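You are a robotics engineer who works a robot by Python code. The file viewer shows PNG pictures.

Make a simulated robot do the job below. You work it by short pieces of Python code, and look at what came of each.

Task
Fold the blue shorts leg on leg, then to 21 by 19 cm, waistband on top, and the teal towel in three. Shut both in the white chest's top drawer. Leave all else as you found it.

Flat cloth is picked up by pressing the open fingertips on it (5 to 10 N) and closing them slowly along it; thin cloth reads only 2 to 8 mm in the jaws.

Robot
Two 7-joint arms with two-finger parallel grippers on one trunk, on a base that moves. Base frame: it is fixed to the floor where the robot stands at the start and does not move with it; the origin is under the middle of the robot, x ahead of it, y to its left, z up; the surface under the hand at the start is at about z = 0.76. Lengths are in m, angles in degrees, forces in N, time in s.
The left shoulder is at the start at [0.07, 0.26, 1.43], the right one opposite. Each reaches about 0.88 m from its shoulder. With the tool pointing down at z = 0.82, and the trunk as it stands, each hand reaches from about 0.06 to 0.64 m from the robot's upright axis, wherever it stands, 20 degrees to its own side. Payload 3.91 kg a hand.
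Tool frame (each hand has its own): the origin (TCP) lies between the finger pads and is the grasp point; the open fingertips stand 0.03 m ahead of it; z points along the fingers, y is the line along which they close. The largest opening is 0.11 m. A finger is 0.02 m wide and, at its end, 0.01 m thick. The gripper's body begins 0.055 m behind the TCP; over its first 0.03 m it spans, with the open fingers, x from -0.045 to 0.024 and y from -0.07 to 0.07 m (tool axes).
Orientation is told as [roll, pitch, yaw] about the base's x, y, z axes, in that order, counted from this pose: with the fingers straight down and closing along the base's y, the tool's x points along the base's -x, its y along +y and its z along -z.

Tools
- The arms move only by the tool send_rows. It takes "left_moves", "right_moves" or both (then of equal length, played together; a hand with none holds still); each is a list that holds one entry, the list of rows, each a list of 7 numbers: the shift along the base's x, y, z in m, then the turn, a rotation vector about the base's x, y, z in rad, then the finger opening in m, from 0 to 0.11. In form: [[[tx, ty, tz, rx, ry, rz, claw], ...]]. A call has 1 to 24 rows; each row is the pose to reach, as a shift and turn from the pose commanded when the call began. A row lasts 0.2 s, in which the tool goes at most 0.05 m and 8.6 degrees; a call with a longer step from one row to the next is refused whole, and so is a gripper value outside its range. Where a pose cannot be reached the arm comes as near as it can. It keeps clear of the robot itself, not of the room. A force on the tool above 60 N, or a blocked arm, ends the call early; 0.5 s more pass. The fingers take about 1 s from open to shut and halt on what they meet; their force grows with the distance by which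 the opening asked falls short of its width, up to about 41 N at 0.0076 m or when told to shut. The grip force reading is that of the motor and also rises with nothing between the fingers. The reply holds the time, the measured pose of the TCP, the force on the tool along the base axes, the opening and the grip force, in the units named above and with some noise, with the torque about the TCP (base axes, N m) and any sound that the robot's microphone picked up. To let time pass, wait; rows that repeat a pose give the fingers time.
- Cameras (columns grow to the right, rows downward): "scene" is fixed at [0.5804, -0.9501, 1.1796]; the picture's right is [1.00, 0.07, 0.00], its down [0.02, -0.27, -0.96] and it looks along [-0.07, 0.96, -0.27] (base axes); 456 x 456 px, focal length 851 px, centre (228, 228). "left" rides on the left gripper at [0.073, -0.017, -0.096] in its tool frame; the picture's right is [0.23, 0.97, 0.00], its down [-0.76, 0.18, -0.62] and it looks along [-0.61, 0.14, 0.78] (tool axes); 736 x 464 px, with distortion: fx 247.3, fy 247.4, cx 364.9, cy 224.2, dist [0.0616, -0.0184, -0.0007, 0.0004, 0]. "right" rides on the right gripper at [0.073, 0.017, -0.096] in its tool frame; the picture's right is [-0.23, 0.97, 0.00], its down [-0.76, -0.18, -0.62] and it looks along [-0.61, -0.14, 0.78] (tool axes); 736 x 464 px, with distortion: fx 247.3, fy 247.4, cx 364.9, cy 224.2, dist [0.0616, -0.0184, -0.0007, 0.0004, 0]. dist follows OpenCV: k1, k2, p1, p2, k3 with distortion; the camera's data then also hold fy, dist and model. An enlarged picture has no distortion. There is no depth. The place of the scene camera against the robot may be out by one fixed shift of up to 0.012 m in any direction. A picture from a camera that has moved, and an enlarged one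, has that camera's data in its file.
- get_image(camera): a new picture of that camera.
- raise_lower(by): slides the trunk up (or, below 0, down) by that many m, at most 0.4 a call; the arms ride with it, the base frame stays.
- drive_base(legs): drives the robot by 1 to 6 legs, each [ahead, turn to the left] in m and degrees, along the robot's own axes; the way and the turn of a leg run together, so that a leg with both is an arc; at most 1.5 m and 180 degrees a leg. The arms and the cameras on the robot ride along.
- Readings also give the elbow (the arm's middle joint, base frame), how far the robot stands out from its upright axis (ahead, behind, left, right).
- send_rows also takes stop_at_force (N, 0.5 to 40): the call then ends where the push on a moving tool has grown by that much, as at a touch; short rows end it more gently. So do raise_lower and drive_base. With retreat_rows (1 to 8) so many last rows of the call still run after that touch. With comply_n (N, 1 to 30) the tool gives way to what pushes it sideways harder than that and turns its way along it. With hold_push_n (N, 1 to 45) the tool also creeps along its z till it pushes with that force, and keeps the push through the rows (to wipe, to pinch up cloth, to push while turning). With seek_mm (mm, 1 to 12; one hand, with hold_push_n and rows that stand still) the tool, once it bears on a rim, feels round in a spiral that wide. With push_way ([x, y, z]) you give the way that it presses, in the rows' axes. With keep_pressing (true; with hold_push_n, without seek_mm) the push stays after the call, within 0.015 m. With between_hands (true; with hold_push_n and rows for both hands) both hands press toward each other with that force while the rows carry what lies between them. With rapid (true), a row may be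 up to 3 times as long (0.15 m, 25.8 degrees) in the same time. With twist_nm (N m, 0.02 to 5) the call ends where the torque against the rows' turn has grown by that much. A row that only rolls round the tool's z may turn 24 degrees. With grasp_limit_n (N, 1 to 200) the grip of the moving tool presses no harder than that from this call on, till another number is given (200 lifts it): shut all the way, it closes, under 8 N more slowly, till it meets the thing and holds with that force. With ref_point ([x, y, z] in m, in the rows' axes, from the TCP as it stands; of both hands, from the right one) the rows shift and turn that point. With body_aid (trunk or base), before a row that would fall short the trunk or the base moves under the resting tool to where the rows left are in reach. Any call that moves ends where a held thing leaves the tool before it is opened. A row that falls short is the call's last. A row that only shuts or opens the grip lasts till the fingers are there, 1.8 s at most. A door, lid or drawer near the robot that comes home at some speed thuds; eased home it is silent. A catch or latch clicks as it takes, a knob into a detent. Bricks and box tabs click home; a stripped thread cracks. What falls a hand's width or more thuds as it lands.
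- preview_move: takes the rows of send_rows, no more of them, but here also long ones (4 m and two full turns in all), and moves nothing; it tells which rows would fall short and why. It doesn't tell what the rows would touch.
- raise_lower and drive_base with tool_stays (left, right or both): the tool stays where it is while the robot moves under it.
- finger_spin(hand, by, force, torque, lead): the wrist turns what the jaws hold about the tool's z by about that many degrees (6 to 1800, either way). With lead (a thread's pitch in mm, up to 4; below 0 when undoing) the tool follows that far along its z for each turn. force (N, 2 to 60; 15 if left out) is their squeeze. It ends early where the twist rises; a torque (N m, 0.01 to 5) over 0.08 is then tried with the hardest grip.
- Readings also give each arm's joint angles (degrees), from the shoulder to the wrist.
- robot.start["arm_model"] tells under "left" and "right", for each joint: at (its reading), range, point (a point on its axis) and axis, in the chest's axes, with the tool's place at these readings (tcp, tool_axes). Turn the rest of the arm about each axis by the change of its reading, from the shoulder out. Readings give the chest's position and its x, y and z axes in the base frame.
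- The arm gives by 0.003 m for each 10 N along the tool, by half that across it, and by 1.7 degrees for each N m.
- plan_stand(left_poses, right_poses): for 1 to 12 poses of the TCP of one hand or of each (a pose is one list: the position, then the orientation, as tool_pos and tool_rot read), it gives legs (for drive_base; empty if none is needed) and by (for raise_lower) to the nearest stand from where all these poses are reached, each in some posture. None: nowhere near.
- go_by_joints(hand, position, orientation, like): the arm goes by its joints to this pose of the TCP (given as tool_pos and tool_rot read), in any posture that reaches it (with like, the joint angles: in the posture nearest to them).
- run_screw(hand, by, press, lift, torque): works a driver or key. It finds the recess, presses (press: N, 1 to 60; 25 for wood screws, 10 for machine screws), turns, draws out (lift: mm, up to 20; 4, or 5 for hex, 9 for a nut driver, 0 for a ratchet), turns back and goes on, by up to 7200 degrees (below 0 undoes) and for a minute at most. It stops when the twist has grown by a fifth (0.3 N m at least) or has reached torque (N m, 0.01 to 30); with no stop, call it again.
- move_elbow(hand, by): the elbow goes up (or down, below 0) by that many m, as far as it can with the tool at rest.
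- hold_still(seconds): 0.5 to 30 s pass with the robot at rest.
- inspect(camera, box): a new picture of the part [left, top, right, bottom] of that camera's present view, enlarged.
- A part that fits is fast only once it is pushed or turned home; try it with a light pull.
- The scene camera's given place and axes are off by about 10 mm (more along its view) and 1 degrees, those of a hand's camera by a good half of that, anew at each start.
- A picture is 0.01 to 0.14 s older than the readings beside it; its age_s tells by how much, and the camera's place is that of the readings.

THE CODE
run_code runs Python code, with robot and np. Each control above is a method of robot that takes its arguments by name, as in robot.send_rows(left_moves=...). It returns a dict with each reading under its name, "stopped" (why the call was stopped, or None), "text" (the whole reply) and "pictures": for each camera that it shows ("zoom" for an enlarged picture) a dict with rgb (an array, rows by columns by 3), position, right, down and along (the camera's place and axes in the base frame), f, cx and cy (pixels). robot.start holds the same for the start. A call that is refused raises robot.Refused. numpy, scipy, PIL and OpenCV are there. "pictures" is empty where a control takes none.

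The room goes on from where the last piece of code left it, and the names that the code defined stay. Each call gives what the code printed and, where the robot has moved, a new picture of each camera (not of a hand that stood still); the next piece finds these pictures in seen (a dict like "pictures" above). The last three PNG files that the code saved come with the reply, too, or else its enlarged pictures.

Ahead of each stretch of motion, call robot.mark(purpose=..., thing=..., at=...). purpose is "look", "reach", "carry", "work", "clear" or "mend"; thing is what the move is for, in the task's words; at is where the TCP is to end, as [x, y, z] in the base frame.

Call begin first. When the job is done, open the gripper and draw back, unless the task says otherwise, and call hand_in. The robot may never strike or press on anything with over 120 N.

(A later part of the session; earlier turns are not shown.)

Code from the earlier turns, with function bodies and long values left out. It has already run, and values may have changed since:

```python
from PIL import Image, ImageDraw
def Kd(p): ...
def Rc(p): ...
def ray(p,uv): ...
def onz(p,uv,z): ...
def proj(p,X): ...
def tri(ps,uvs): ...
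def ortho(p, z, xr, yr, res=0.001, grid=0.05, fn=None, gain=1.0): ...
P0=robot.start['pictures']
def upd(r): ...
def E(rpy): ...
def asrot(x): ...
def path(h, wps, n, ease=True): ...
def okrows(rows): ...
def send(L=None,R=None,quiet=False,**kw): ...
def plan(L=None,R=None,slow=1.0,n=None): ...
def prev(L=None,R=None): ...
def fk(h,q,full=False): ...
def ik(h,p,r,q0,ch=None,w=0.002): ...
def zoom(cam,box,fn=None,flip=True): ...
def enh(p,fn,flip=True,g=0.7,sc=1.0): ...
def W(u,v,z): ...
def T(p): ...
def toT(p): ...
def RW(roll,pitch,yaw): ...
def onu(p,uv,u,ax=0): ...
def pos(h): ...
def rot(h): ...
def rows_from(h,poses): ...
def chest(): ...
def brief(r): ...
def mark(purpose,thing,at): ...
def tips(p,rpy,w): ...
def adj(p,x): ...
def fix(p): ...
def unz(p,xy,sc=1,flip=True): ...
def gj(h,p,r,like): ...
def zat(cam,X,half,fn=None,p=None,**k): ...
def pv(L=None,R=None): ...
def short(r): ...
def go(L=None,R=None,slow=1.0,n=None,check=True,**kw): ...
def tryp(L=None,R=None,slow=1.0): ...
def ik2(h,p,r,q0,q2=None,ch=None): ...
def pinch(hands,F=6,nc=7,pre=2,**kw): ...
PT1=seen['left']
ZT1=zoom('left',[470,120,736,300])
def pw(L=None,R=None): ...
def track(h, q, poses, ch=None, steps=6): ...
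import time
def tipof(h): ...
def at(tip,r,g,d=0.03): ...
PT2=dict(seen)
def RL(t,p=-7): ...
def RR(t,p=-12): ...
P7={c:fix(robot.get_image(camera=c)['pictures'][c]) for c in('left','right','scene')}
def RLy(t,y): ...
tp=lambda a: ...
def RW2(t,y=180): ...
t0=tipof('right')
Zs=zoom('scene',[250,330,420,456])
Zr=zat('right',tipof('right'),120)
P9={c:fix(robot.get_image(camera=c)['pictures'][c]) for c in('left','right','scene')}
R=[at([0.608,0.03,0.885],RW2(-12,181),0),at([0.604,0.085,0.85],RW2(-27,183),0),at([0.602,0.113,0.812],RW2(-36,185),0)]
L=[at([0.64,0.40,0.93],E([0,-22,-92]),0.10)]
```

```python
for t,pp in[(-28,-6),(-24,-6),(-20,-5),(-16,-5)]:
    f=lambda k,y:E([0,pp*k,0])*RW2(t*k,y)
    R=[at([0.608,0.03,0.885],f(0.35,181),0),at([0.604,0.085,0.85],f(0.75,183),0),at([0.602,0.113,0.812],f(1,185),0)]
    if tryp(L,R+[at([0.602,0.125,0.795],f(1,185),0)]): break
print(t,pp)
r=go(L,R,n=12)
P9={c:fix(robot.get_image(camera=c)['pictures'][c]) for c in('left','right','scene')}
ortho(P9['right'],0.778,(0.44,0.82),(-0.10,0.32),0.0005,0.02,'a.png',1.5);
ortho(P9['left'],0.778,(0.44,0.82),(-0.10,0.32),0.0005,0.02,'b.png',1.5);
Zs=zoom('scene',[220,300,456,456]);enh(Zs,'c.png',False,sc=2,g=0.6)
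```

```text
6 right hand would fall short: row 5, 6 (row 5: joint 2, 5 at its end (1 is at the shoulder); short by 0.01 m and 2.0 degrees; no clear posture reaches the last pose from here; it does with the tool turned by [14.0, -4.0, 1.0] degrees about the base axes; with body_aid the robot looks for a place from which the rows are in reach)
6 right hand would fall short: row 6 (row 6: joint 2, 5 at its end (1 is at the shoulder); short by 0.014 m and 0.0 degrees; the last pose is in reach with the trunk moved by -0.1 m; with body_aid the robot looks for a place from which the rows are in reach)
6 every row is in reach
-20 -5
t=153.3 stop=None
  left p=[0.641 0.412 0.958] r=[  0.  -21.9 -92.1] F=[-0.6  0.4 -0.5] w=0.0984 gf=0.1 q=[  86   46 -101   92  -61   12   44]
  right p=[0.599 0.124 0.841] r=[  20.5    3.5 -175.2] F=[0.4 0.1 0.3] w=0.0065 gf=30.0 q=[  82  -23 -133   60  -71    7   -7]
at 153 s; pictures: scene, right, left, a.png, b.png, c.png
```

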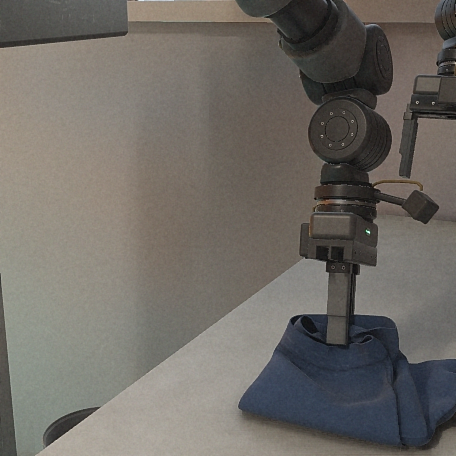

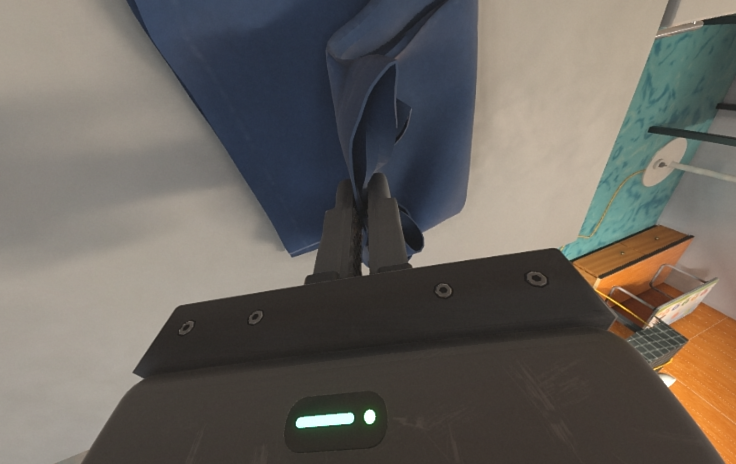

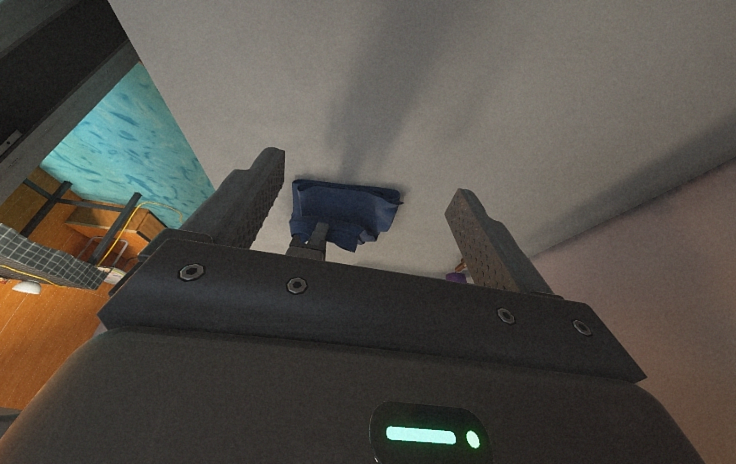

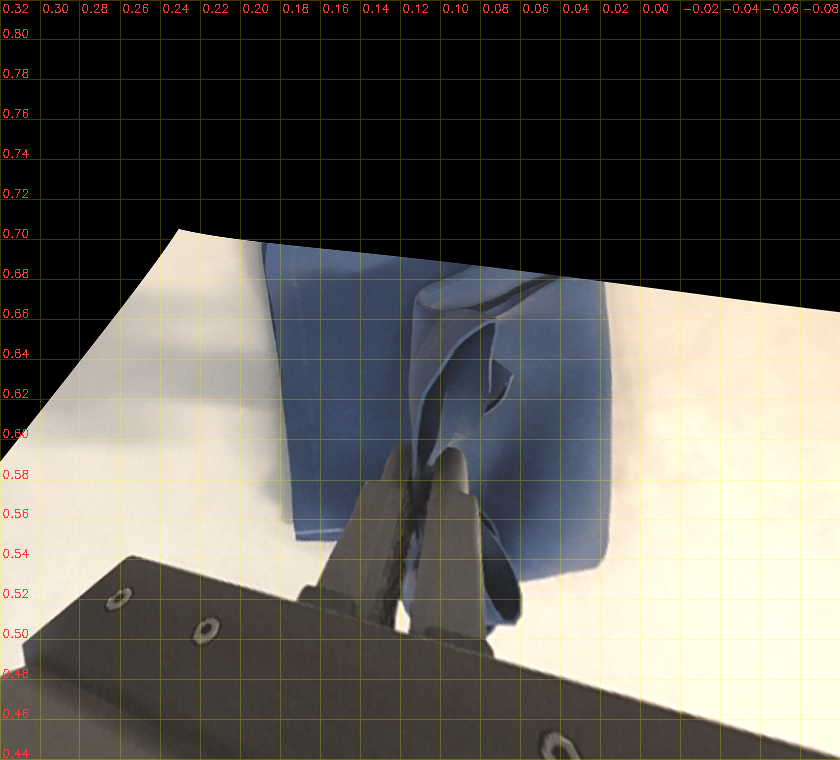

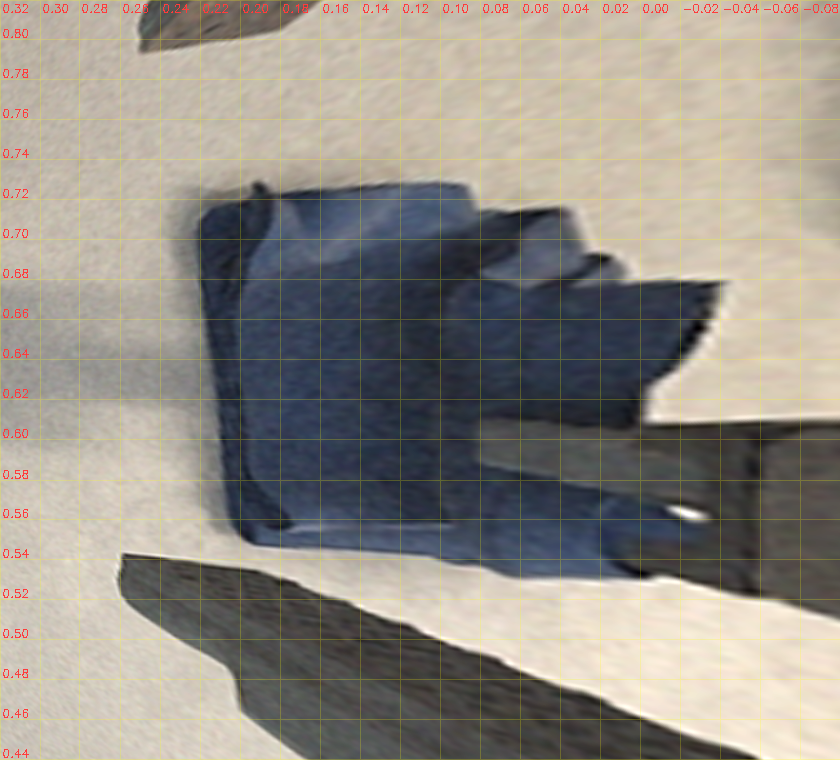

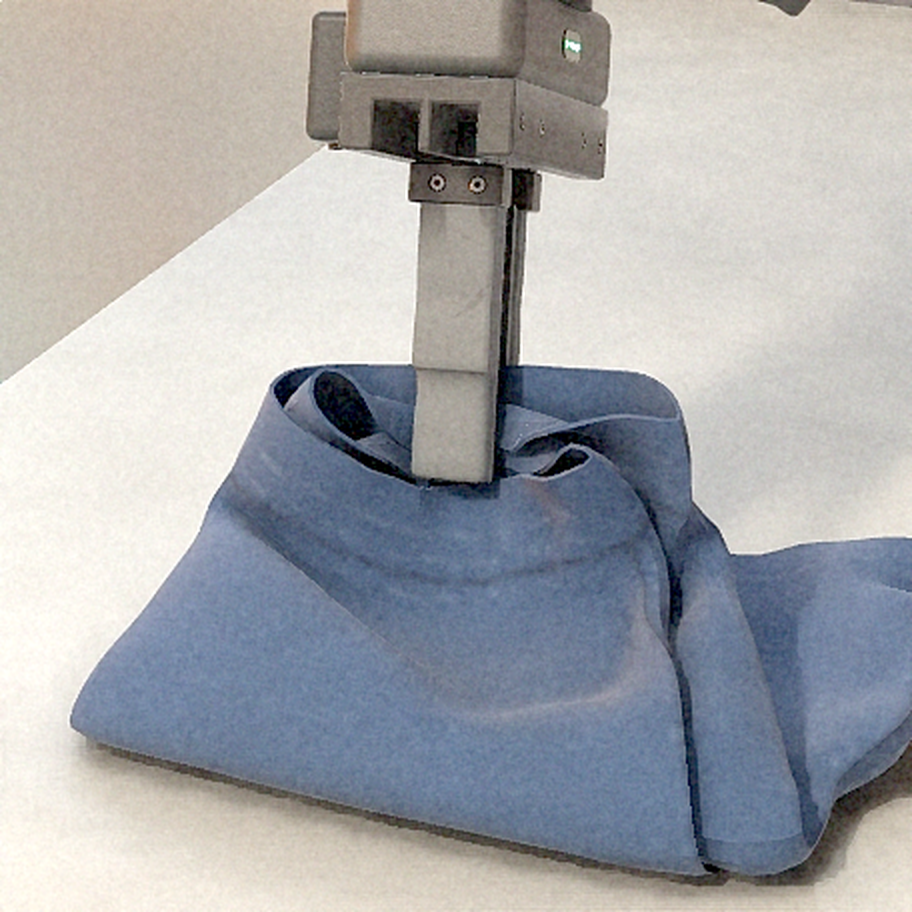

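```python
R=[at([0.602,0.107,0.796],f(1,185),0)]
r=go(None,R,n=3)
mark('clear','blue shorts',[0.60,0.12,0.93])
r=send(None,[(pos('right'),rot('right'),x) for x in(0.014,0.022,0.026)],quiet=True)
R=[at([0.602,0.14,0.792],f(0.55,185),0.026),at([0.602,0.178,0.792],f(0.1,185),0.026),at([0.605,0.185,0.84],f(0,182),0.04),at([0.64,0.11,0.93],f(0,180),0.10)]
r=go(None,R,n=13)
P9={c:fix(robot.get_image(camera=c)['pictures'][c]) for c in('left','right','scene')}
ortho(P9['right'],0.775,(0.44,0.82),(-0.10,0.32),0.0005,0.02,'a.png',1.5);
Zl=zat('left',[0.63,0.11,0.78],50);enh(Zl,'b.png',sc=1.5,g=0.6)
Zs=zoom('scene',[220,300,456,456]);enh(Zs,'c.png',False,sc=2,g=0.6)
```

```text
t=154.4 stop=None
  left p=[0.641 0.412 0.958] r=[  0.  -21.9 -92. ] F=[-0.4  0.4 -0.3] w=0.0984 gf=0.1 q=[  86   46 -101   92  -61   12   44]
  right p=[0.6   0.117 0.824] r=[  20.3    3.5 -175.2] F=[0.4 0.4 0.7] w=0.0065 gf=30.5 q=[  79  -21 -131   58  -72    3  -10]
t=163.2 stop=None
  left p=[0.641 0.411 0.958] r=[ -0.  -21.8 -92. ] F=[-0.5  0.4 -0.3] w=0.0984 gf=0.1 q=[  86   46 -101   92  -61   12   44]
  right p=[0.64 0.11 0.96] r=[  -0.1   -0.1 -180. ] F=[0.2 0.3 0.3] w=0.0996 gf=0.1 q=[  93   -1 -111   78  -70    7  -10]
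at 163 s; pictures: scene, right, a.png, b.png, c.png
```

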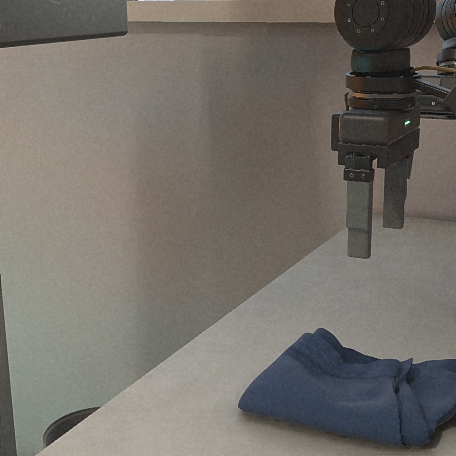

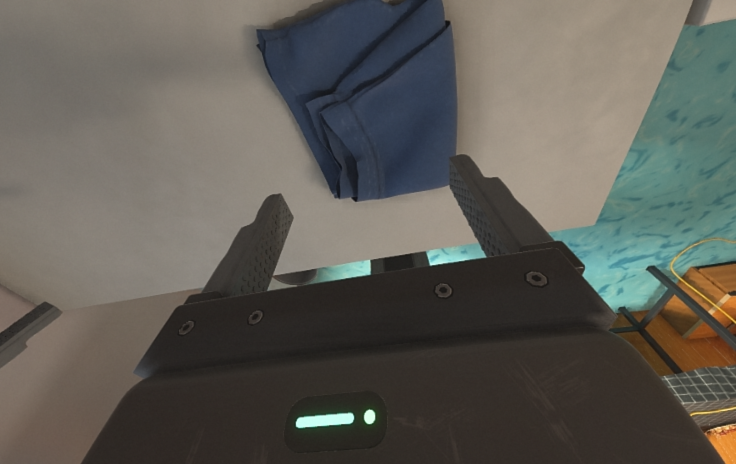

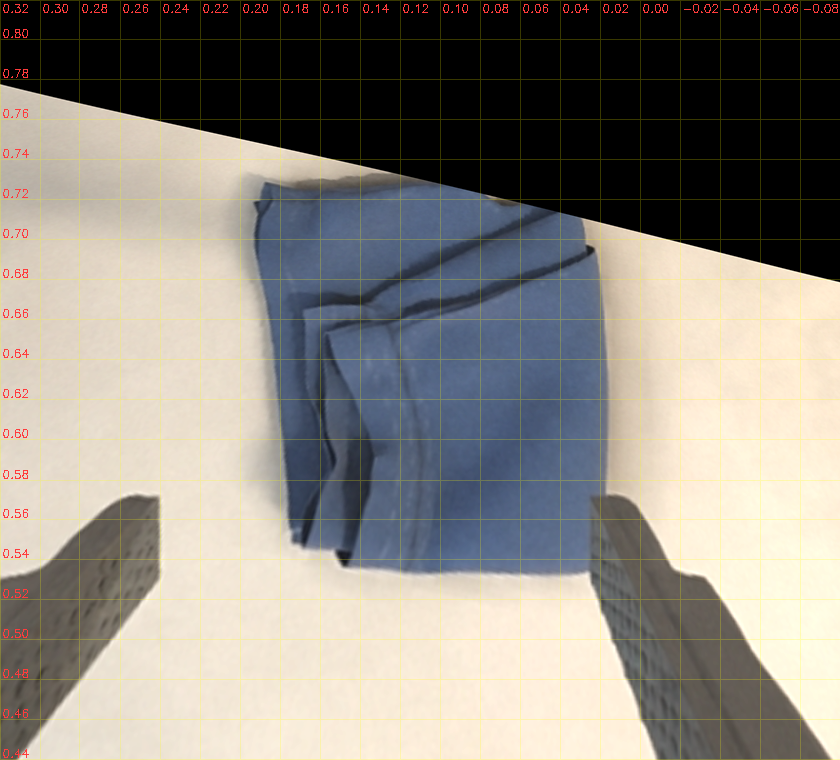

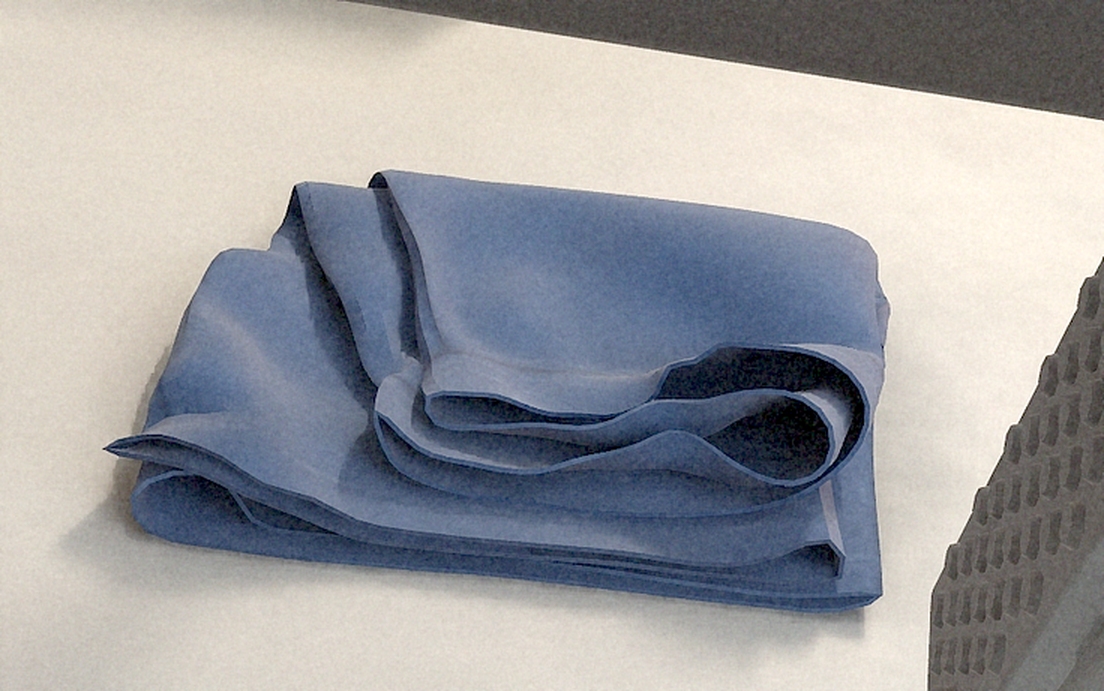

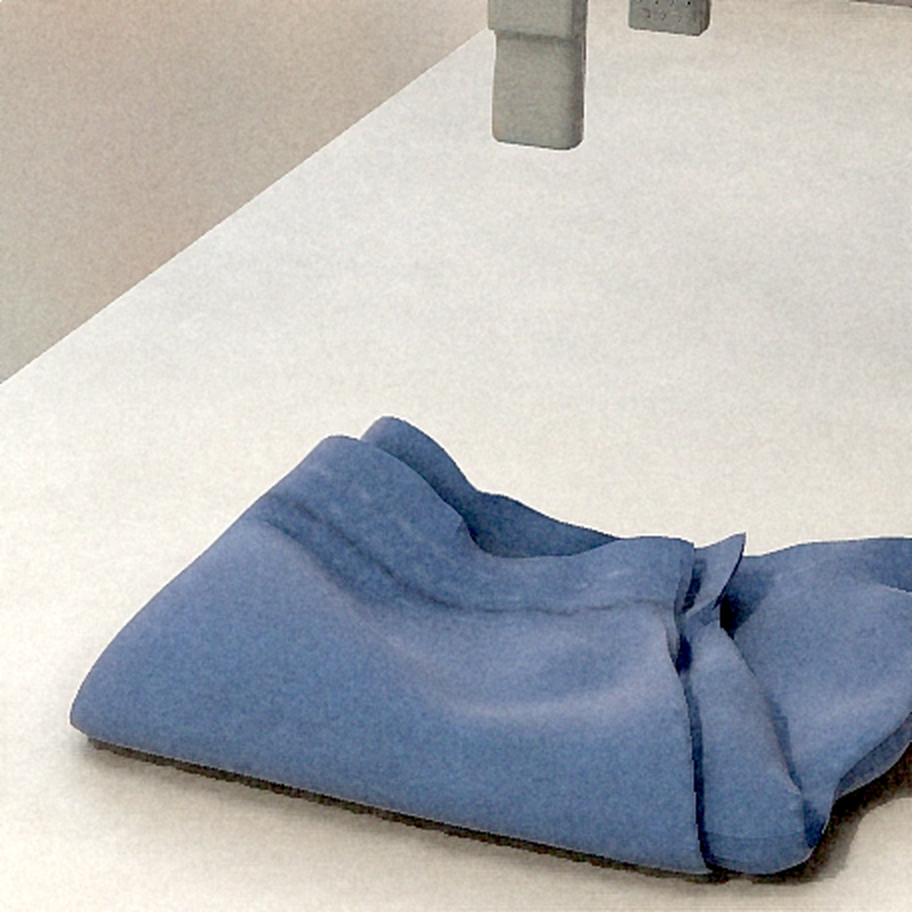

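```python
Zr=zoom('right',[235,0,475,210]);enh(Zr,'a.png',sc=1.5,g=0.6)
pl=fix(Zl);ps=fix(Zs)
print('hem on table',onz(pl,unz(Zl,[(875,605),(500,573),(200,546)],1.5),0.761))
for z in(0.765,0.775): print('fold',z,onz(ps,unz(Zs,[(90,737),(400,805),(700,870)],2,False),z))
print(P9['right']['position'],P9['left']['position'])
```

```text
hem on table [[0.543 0.176 0.761]
 [0.633 0.19  0.761]
 [0.704 0.2   0.761]]
fold 0.765 [[0.536 0.021 0.765]
 [0.62  0.022 0.765]
 [0.695 0.023 0.765]]
fold 0.775 [[0.544 0.004 0.775]
 [0.626 0.005 0.775]
 [0.7   0.006 0.775]]
[0.714 0.093 1.056] [0.627 0.515 1.019]
at 163 s; pictures: a.png
```

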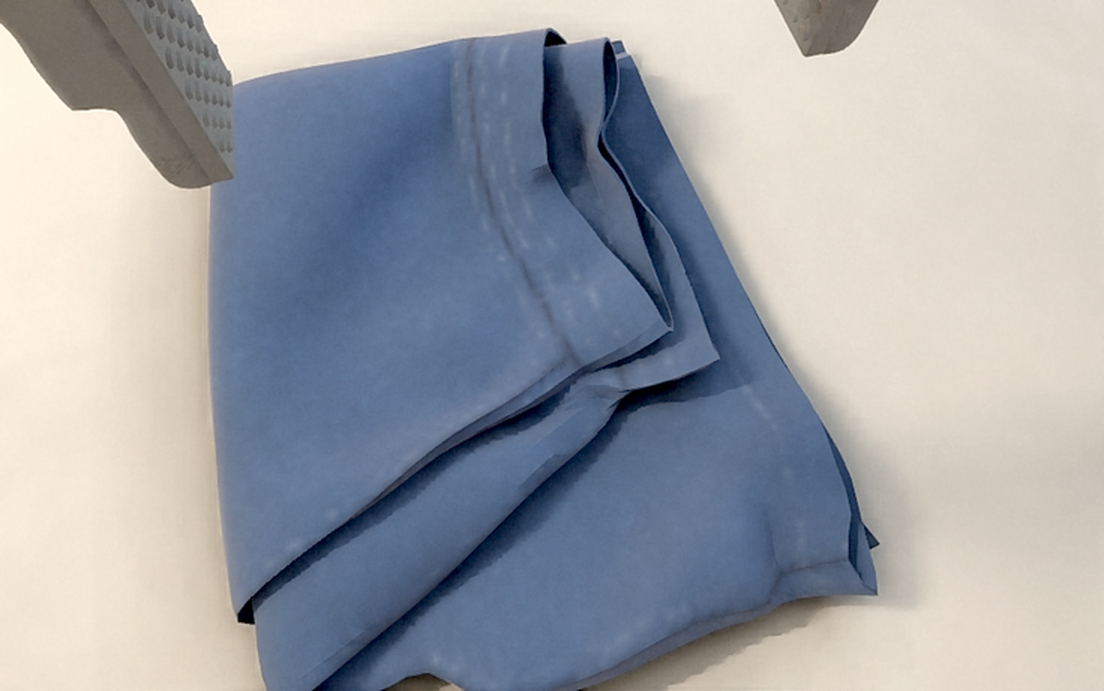

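```python
rr=RR(2,0)
R=[at([0.636,0.11,0.86],E([0,0,120]),0.11),at([0.634,0.11,0.785],rr,0.11)]
mark('reach','blue shorts',R[-1][0])
r=go(None,R,slow=1.2)
mark('work','blue shorts',pos('right')+[-0.11,-0.232,-0.012])
p=pos('right');rr=rot('right')
r=send(None,[(p,rr,0.11)]*6+[(p+np.array([-0.11,-0.232,0])*s,rr,0.11) for s in(0.02,0.06,0.11,0.16,0.2)],hold_push_n=4)
P9={c:fix(robot.get_image(camera=c)['pictures'][c]) for c in('left','right','scene')}
Zl=zat('left',[0.61,0.06,0.78],50);enh(Zl,'b.png',sc=1.2,g=0.6)
```

```text
t=166.6 stop=None
  left p=[0.641 0.412 0.958] r=[  0.  -21.9 -92. ] F=[-0.5 -0.1 -0.2] w=0.0984 gf=0.1 q=[  86   46 -101   92  -61   12   44]
  right p=[0.635 0.11  0.815] r=[ 2.4 -0.1 89.8] F=[-0.2  0.6  0. ] w=0.1086 gf=0.1 q=[  72   -5 -105   55  -70   -5   61]
t=169.3 stop=None
  left p=[0.641 0.412 0.958] r=[  0.  -21.9 -92. ] F=[-0.4  0.  -0.2] w=0.0984 gf=0.0 q=[  86   46 -101   92  -61   12   44]
  right p=[0.612 0.064 0.801] r=[ 2.4 -0.1 89.8] F=[0.2 1.1 1.8] w=0.1086 gf=0.0 q=[  70    4 -104   68  -69  -10   64]
at 169 s; pictures: scene, right, b.png
```

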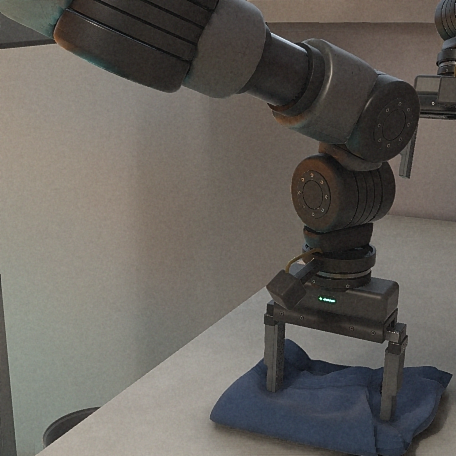

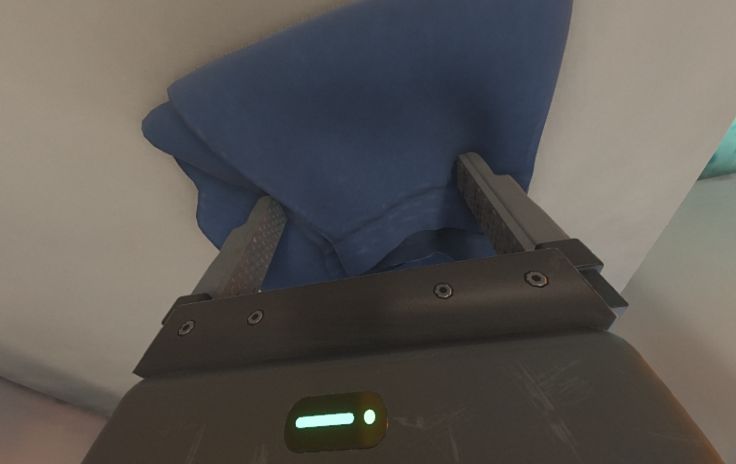

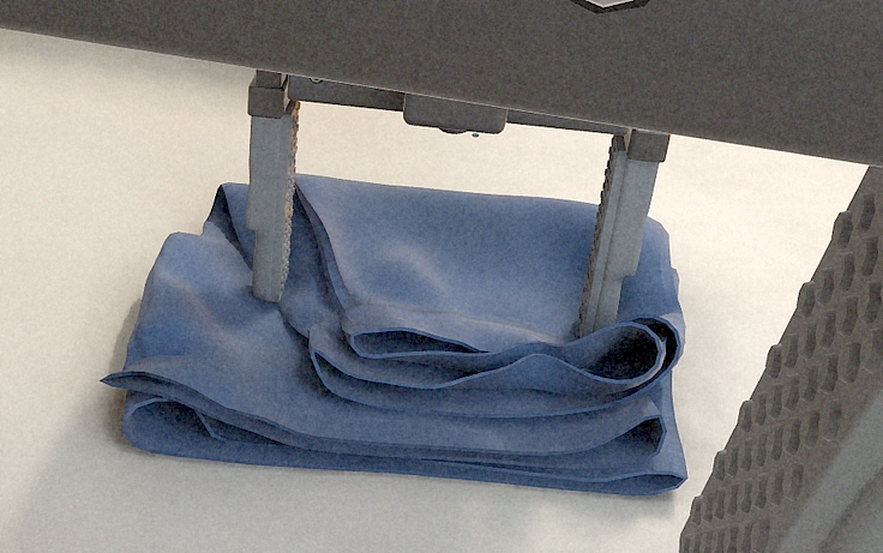

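```python
print(onz(fix(seen['right']),[(330,15),(200,65),(150,115)],0.775) if False else onz(P9['right'],[(330,15),(200,67),(150,112)],0.775))
print('table right edge',onz(P7['left'],[(0,0)],0.76)[0][:0],onz(fix(PT2['left']),[(285,185),(325,191)],0.76), onz(fix(P0['right']),[(152,2),(214,217)],0.76))
p=pos('right');rr=rot('right');d=np.array([-0.09,-0.188,0])
mark('work','blue shorts',p+d)
ss=np.arange(1,17)/16;ss=0.5*ss+0.5*(0.5-0.5*np.cos(np.pi*ss))
r=send(None,[(p+d*s,rr,0.11) for s in ss],hold_push_n=3)
mark('clear','blue shorts',p+d+[0,0,0.12])
r=go(None,[(pos('right')+[0,0,0.05],rr,0.11),(pos('right')+[0.0,-0.02,0.14],rr,0.11)],slow=1.4)
P9={c:fix(robot.get_image(camera=c)['pictures'][c]) for c in('left','right','scene')}
ortho(P9['right'],0.77,(0.36,0.72),(-0.30,0.08),0.0005,0.02,'a.png',1.5);
```

```text
[[ 0.607 -0.013  0.775]
 [ 0.662 -0.009  0.775]
 [ 0.693  0.001  0.775]]
table right edge [] [[ 0.404 -0.196  0.76 ]
 [ 0.528 -0.186  0.76 ]] [[ 0.399 -0.188  0.76 ]
 [ 0.614 -0.191  0.76 ]]
t=173.0 stop=None
  left p=[0.641 0.412 0.958] r=[  0.  -21.9 -92. ] F=[-0.7  0.1 -0.2] w=0.0984 gf=0.0 q=[  86   46 -101   92  -61   12   44]
  right p=[ 0.522 -0.124  0.8  ] r=[ 2.3 -0.1 89.8] F=[0.5 1.5 2.6] w=0.1086 gf=0.0 q=[  67   36 -104  102  -67  -22   64]
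t=174.4 stop=None
  left p=[0.641 0.412 0.958] r=[  0.  -21.9 -92. ] F=[-0.2  0.2 -0.4] w=0.0984 gf=0.1 q=[  86   46 -101   92  -61   12   44]
  right p=[ 0.522 -0.144  0.94 ] r=[ 2.2  0.  89.8] F=[ 0.1  0.6 -0.2] w=0.1086 gf=0.0 q=[  90   41 -112  121  -72   -8   78]
at 174 s; pictures: scene, right, a.png
```

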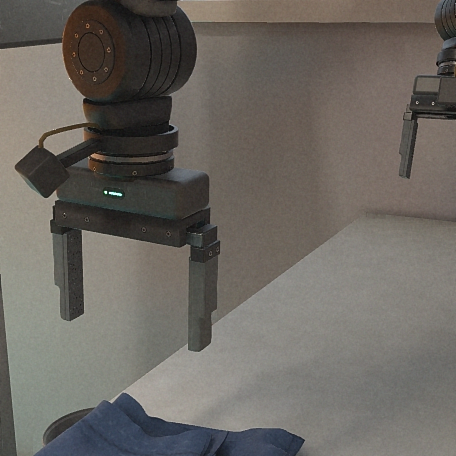

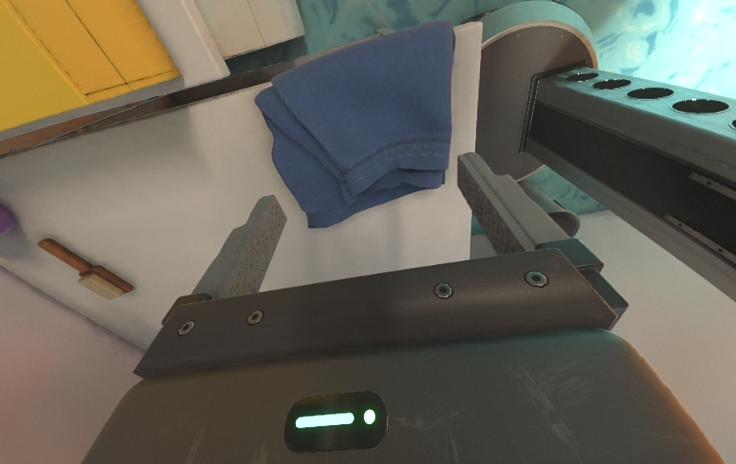

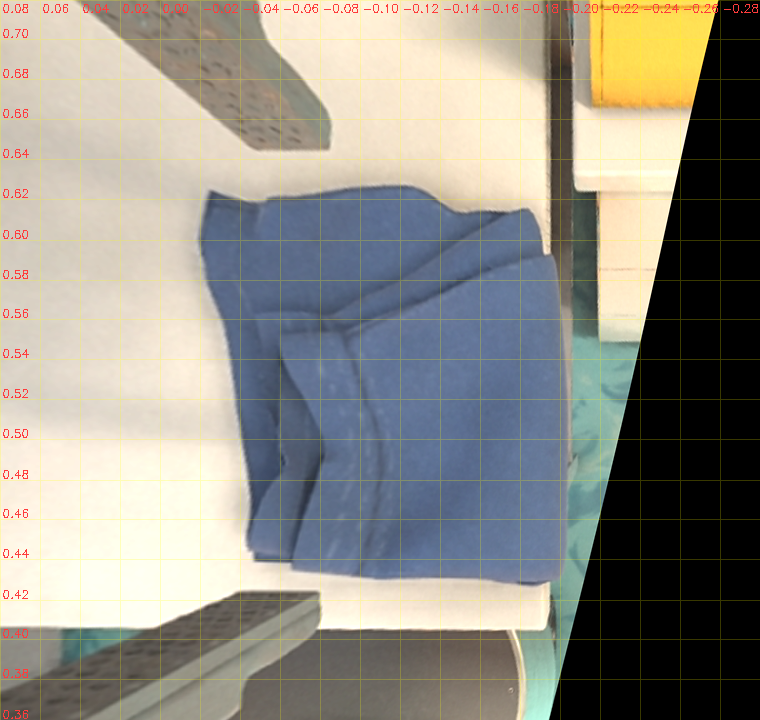

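```python
ortho(fix(ZT1),1.118,(0.78,1.10),(0.0,0.56),0.0006,0.02,'a.png',1.4);
ortho(fix(PT1),1.118,(0.78,1.10),(-0.2,0.8),0.001,0.05,'b.png',1.4);
print(onz(fix(ZT1),unz(ZT1,[(205,597),(772,298),(950,222),(993,187),(75,490)],1.5),1.118))
print(onu(fix(ZT1),unz(ZT1,[(500,668),(1100,250)],1.5),0.824))
Image.fromarray(PT2['left']['rgb'][150:340,560:]).resize((704,760),Image.LANCZOS).rotate(180).save('c.png')
```

```text
[[0.904 0.425 1.118]
 [0.903 0.266 1.118]
 [0.891 0.193 1.118]
 [0.899 0.163 1.118]
 [0.982 0.428 1.118]]
[[0.824 0.398 1.11 ]
 [0.824 0.173 1.117]]
at 174 s; pictures: a.png, b.png, c.png
```

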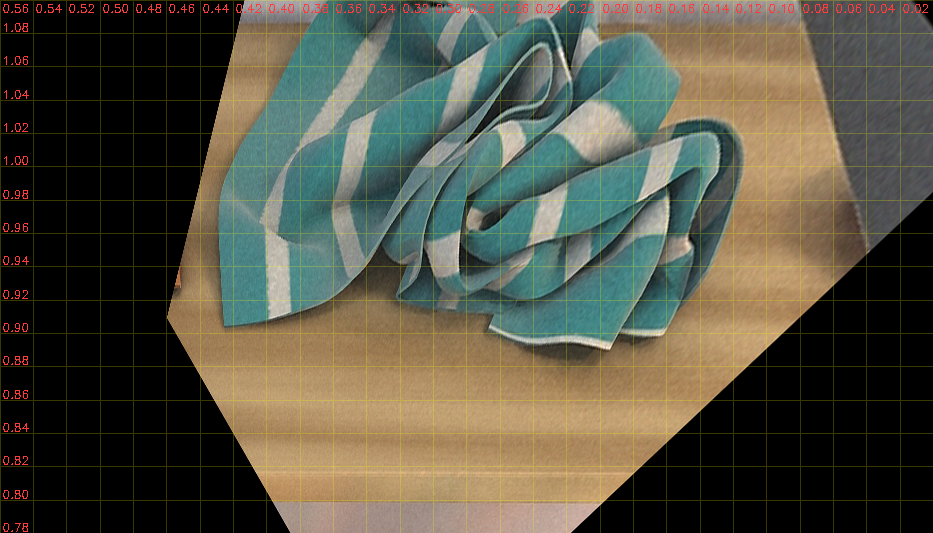

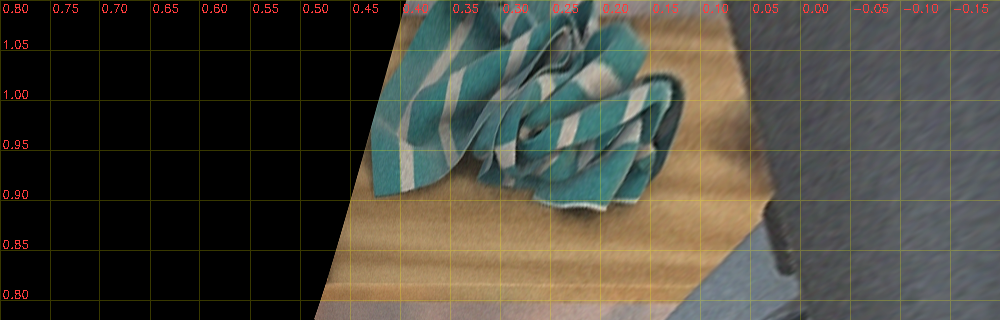

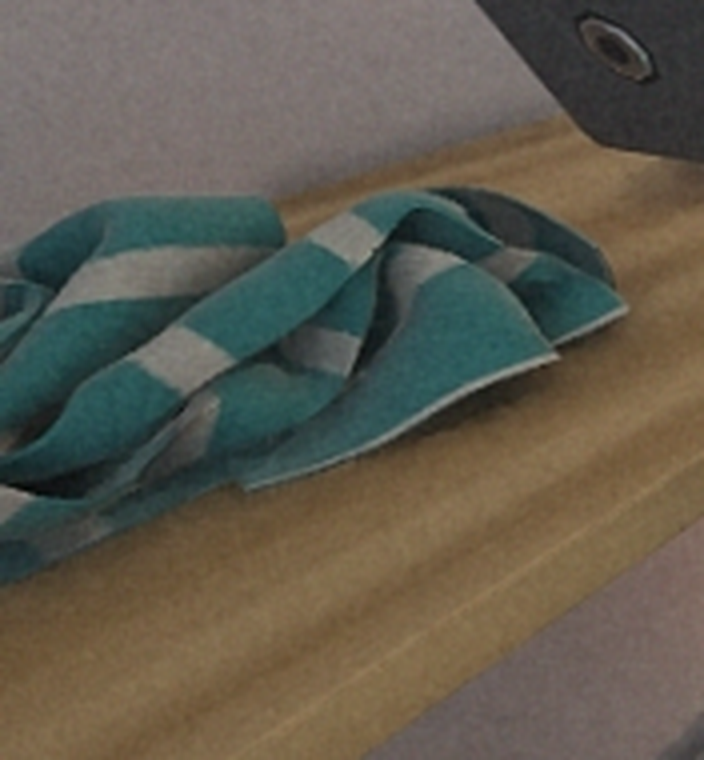

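```python
rk=[0,-28,0]
mark('reach','teal towel',[0.90,0.41,1.15])
r=upd(robot.raise_lower(by=0.13));brief(r)
L=[at([0.72,0.41,1.20],[0,-25,-45],0.06),at([0.90,0.412,1.18],rk,0.045)]
tryp(L+[at([0.925,0.412,1.12],rk,0.045)])
r=go(L,None,slow=1.1)
Pk=fix(robot.get_image(camera='left')['pictures']['left'])
ortho(Pk,1.118,(0.80,1.08),(0.12,0.56),0.0005,0.02,'a.png',1.4);
```

```text
t=176.7 stop=None
  left p=[0.641 0.411 1.087] r=[  0.  -21.9 -92. ] F=[-0.4  0.3 -0.2] w=0.0984 gf=0.0 q=[  87   46 -103   92  -60   13   45]
  right p=[ 0.522 -0.145  1.068] r=[ 2.3 -0.1 89.9] F=[0.1 0.4 0.3] w=0.1086 gf=0.0 q=[  90   41 -112  120  -72   -8   78]
16 every row is in reach
t=180.0 stop=None
  left p=[0.885 0.412 1.208] r=[  0.1 -28.2  -0.1] F=[ 1.  -0.  -0.8] w=0.0453 gf=0.0 q=[ 94  20 -96  45 -64  -6 114]
  right p=[ 0.522 -0.144  1.069] r=[ 2.2  0.  89.9] F=[-0.   0.6  0.1] w=0.1086 gf=0.1 q=[  90   41 -112  120  -72   -8   78]
at 180 s; pictures: scene, right, left, a.png
```

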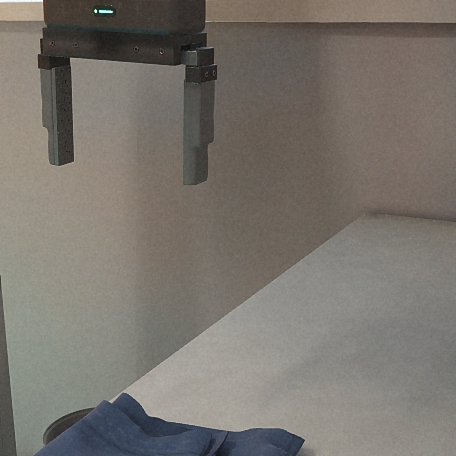

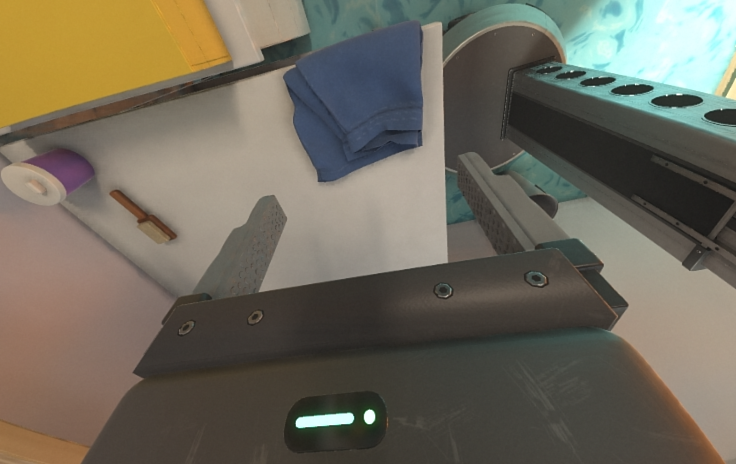

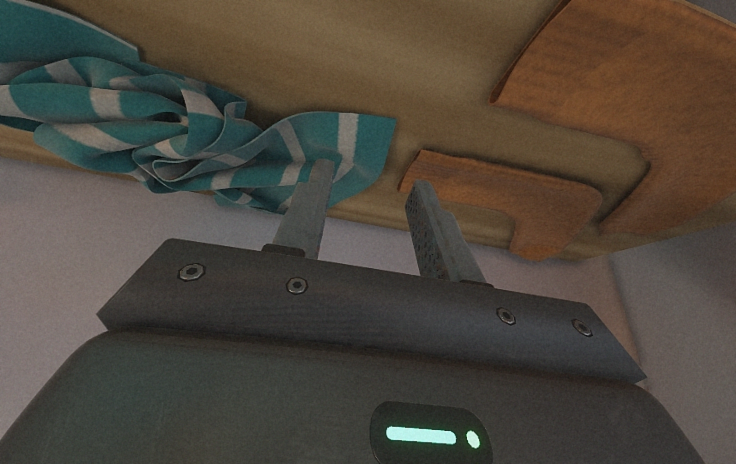

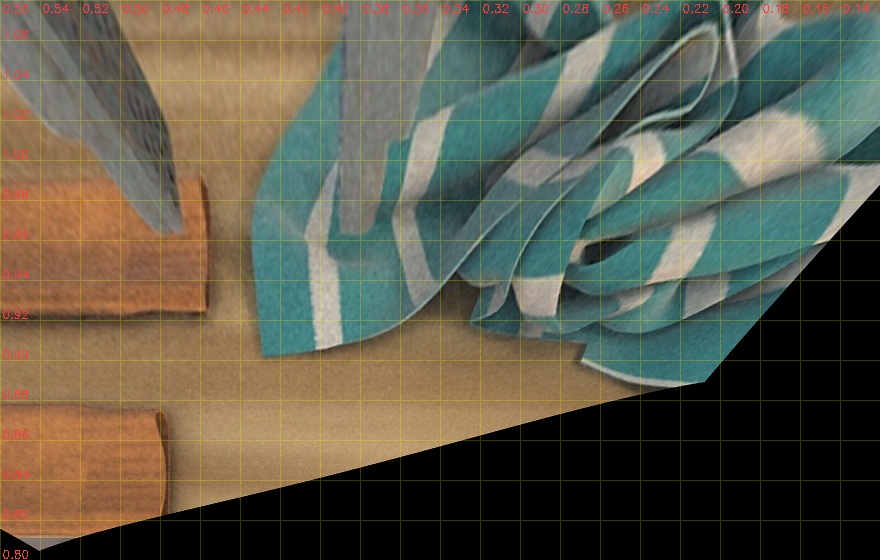

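```python
rk=E([-3,0,0])*E([0,-26,0])
L=[at([0.922,0.413,1.15],rk,0.04),at([0.926,0.413,1.132],rk,0.04)]
r=go(L,None,n=5)
mark('work','teal towel',pos('left')-[0,0,0.01])
p=pos('left');r=send([(p-[0,0,0.003*i],rk,0.04) for i in range(1,9)],stop_at_force=3);print(tipof('left'))
pinch(['left'],F=6,nc=7,pre=2)
mark('carry','teal towel',[0.89,0.41,1.2])
r=go([at([0.915,0.405,1.17],rk,0)],None,n=4)
Zl=zat('left',tipof('left'),100);enh(Zl,'a.png',sc=1.2,g=0.7)
```

```text
t=181.7 stop=None
  left p=[0.913 0.414 1.158] r=[ -3.3 -26.1   1.1] F=[ 1.1 -0.  -0.3] w=0.0393 gf=0.0 q=[  89    5 -123   14  -51   26  116]
  right p=[ 0.522 -0.145  1.069] r=[ 2.3 -0.1 89.9] F=[ 0.   0.2 -0.2] w=0.1086 gf=0.1 q=[  90   41 -112  120  -72   -8   78]
t=183.0 stop=stopped in row 4 (left hand): the force on the tool changed by as much as was asked; the commanded pose now lies on the row's line, as far along as the tool got
  left p=[0.914 0.414 1.153] r=[ -3.5 -25.7   1.7] F=[ 0.8 -0.4 -0.1] w=0.0393 gf=0.1 q=[  89    5 -126   14  -49   28  120]
  right p=[ 0.522 -0.145  1.069] r=[ 2.3 -0.1 89.9] F=[ 0.3  0.2 -0.1] w=0.1086 gf=0.1 q=[  90   41 -112  120  -72   -8   78]
[0.927 0.413 1.126]
t=185.8 stop=None
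  left p=[0.915 0.413 1.153] r=[ -3.5 -26.    1.6] F=[ 1.3 -1.   6.9] w=0.0022 gf=41.5 q=[  89    5 -129   14  -47   30  122]
  right p=[ 0.521 -0.145  1.069] r=[ 2.2 -0.1 89.9] F=[0.2 0.4 0.1] w=0.1086 gf=0.0 q=[  90   41 -112  120  -72   -8   78]
t=187.0 stop=None
  left p=[0.902 0.408 1.193] r=[ -3.5 -25.8   1.6] F=[ 0.8 -0.2 -0.3] w=0.0022 gf=40.8 q=[  95   12 -113   31  -56   14  118]
  right p=[ 0.522 -0.144  1.069] r=[ 2.3  0.  89.9] F=[0.2 0.2 0. ] w=0.1086 gf=0.1 q=[  90   41 -112  120  -72   -8   78]
at 187 s; pictures: scene, left, a.png
```

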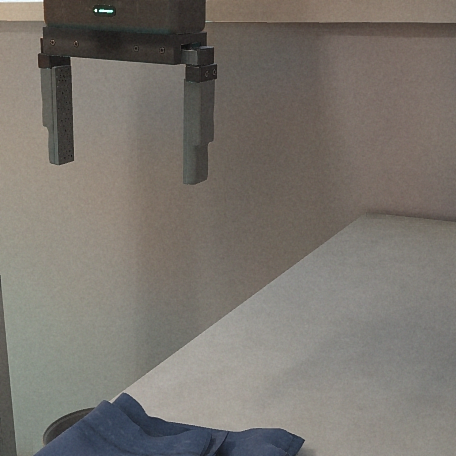

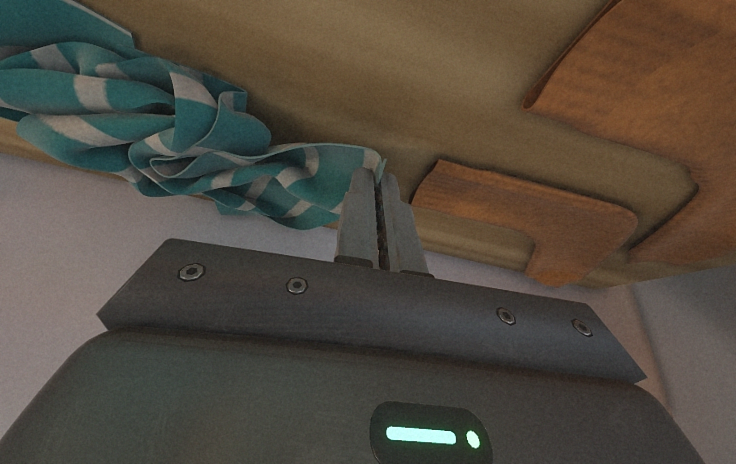

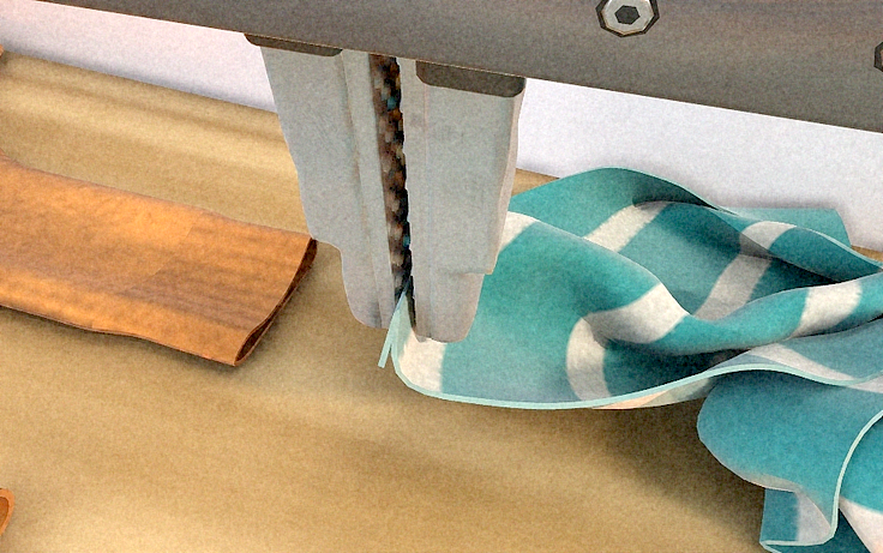

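```python
L=[at([0.87,0.35,1.28],[0,-30,-20],0),at([0.79,0.30,1.42],[0,-35,-45],0),at([0.68,0.30,1.46],[0,-35,-70],0),at([0.60,0.31,1.42],[0,-25,-85],0)]
if tryp(L):
    mark('carry','teal towel',L[-1][0])
    r=go(L,None,n=26)
    time.sleep(3)
    Zs=zoom('scene',[130,0,456,360]);enh(Zs,'a.png',False,sc=2,g=0.7)
```

```text
15 every row is in reach
t=193.3 stop=None
  left p=[0.599 0.323 1.447] r=[  0.1 -25.1 -85.1] F=[-0.1  0.3 -0.5] w=0.0022 gf=40.6 q=[ 132   39 -103  103  -69   42   81]
  right p=[ 0.522 -0.145  1.069] r=[ 2.3 -0.1 89.9] F=[ 0.   0.5 -0.2] w=0.1086 gf=0.1 q=[  90   41 -112  120  -72   -8   78]
at 196 s; pictures: scene, left, a.png
```

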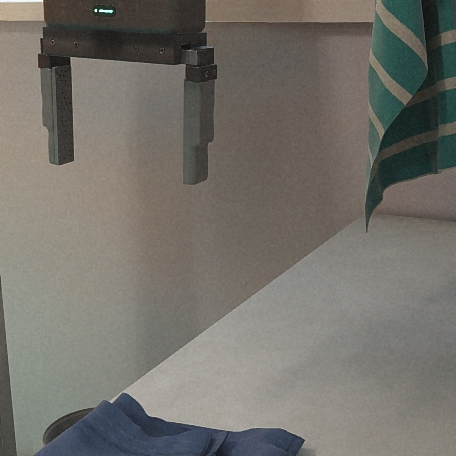

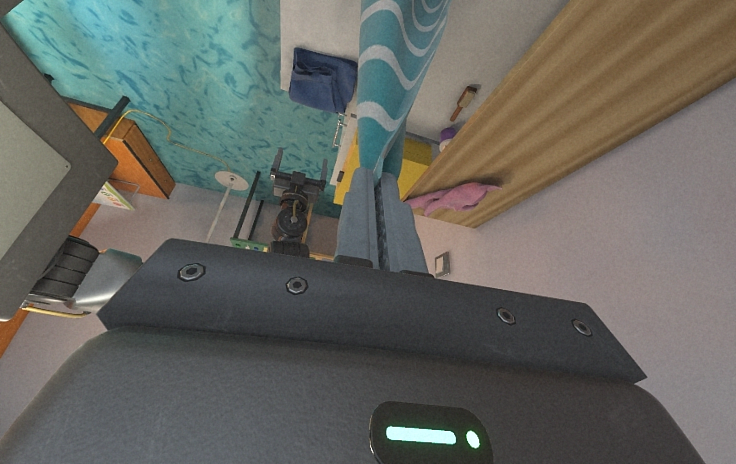

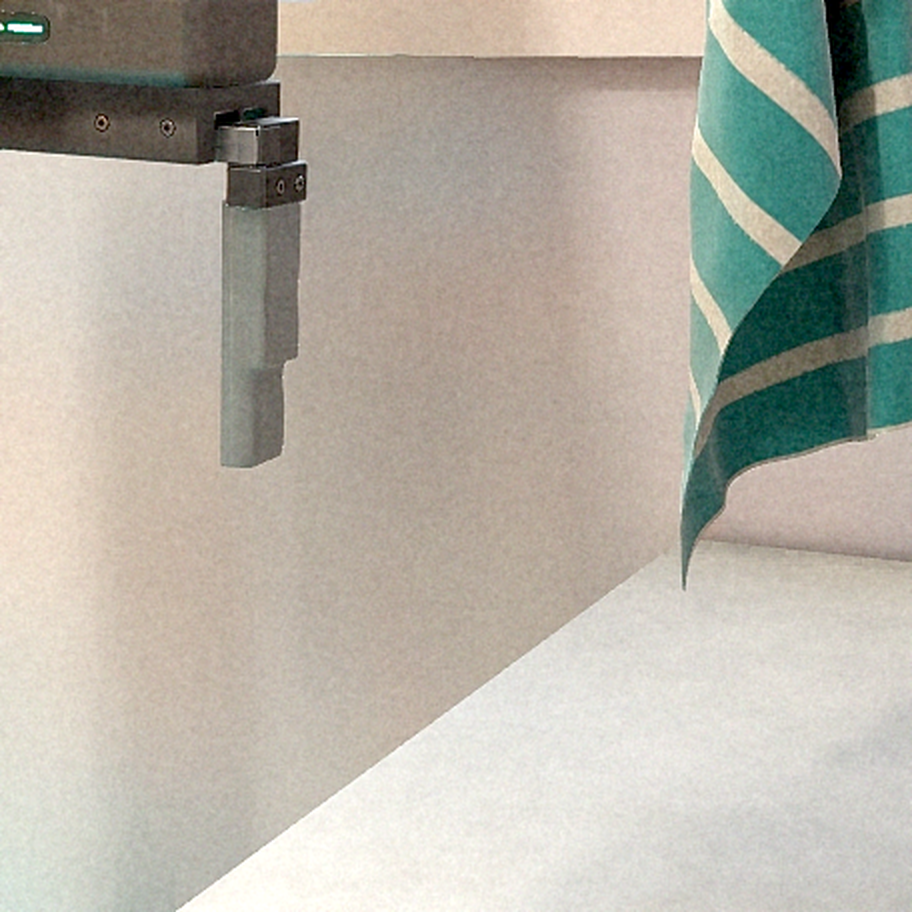

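```python
L=[at([0.58,0.31,1.345],[0,-18,-85],0)]
R=[at([0.55,0.10,1.07],[0,-68,80],0.07)]
if tryp(L,R):
    mark('reach','teal towel',[0.57,0.24,1.08])
    r=go(L,R,slow=1.6)
    time.sleep(3)
    Zs=zoom('scene',[216,0,456,300]);enh(Zs,'a.png',False,sc=2,g=0.7)
    Zr=zoom('right',[150,0,580,290]);enh(Zr,'b.png',sc=1.5,g=0.7)
```

```text
11 every row is in reach
t=202.8 stop=None
  left p=[0.579 0.319 1.374] r=[  0.4 -18.2 -85.2] F=[ 0.   0.2 -0.6] w=0.0022 gf=41.1 q=[ 126   39 -103  114  -68   32   87]
  right p=[0.545 0.073 1.081] r=[  0.5 -67.8  79.6] F=[-1.6 -0.1 -0.6] w=0.0716 gf=0.0 q=[ 56  44 -95 113  -9   1  54]
at 205 s; pictures: scene, right, left, a.png, b.png
```

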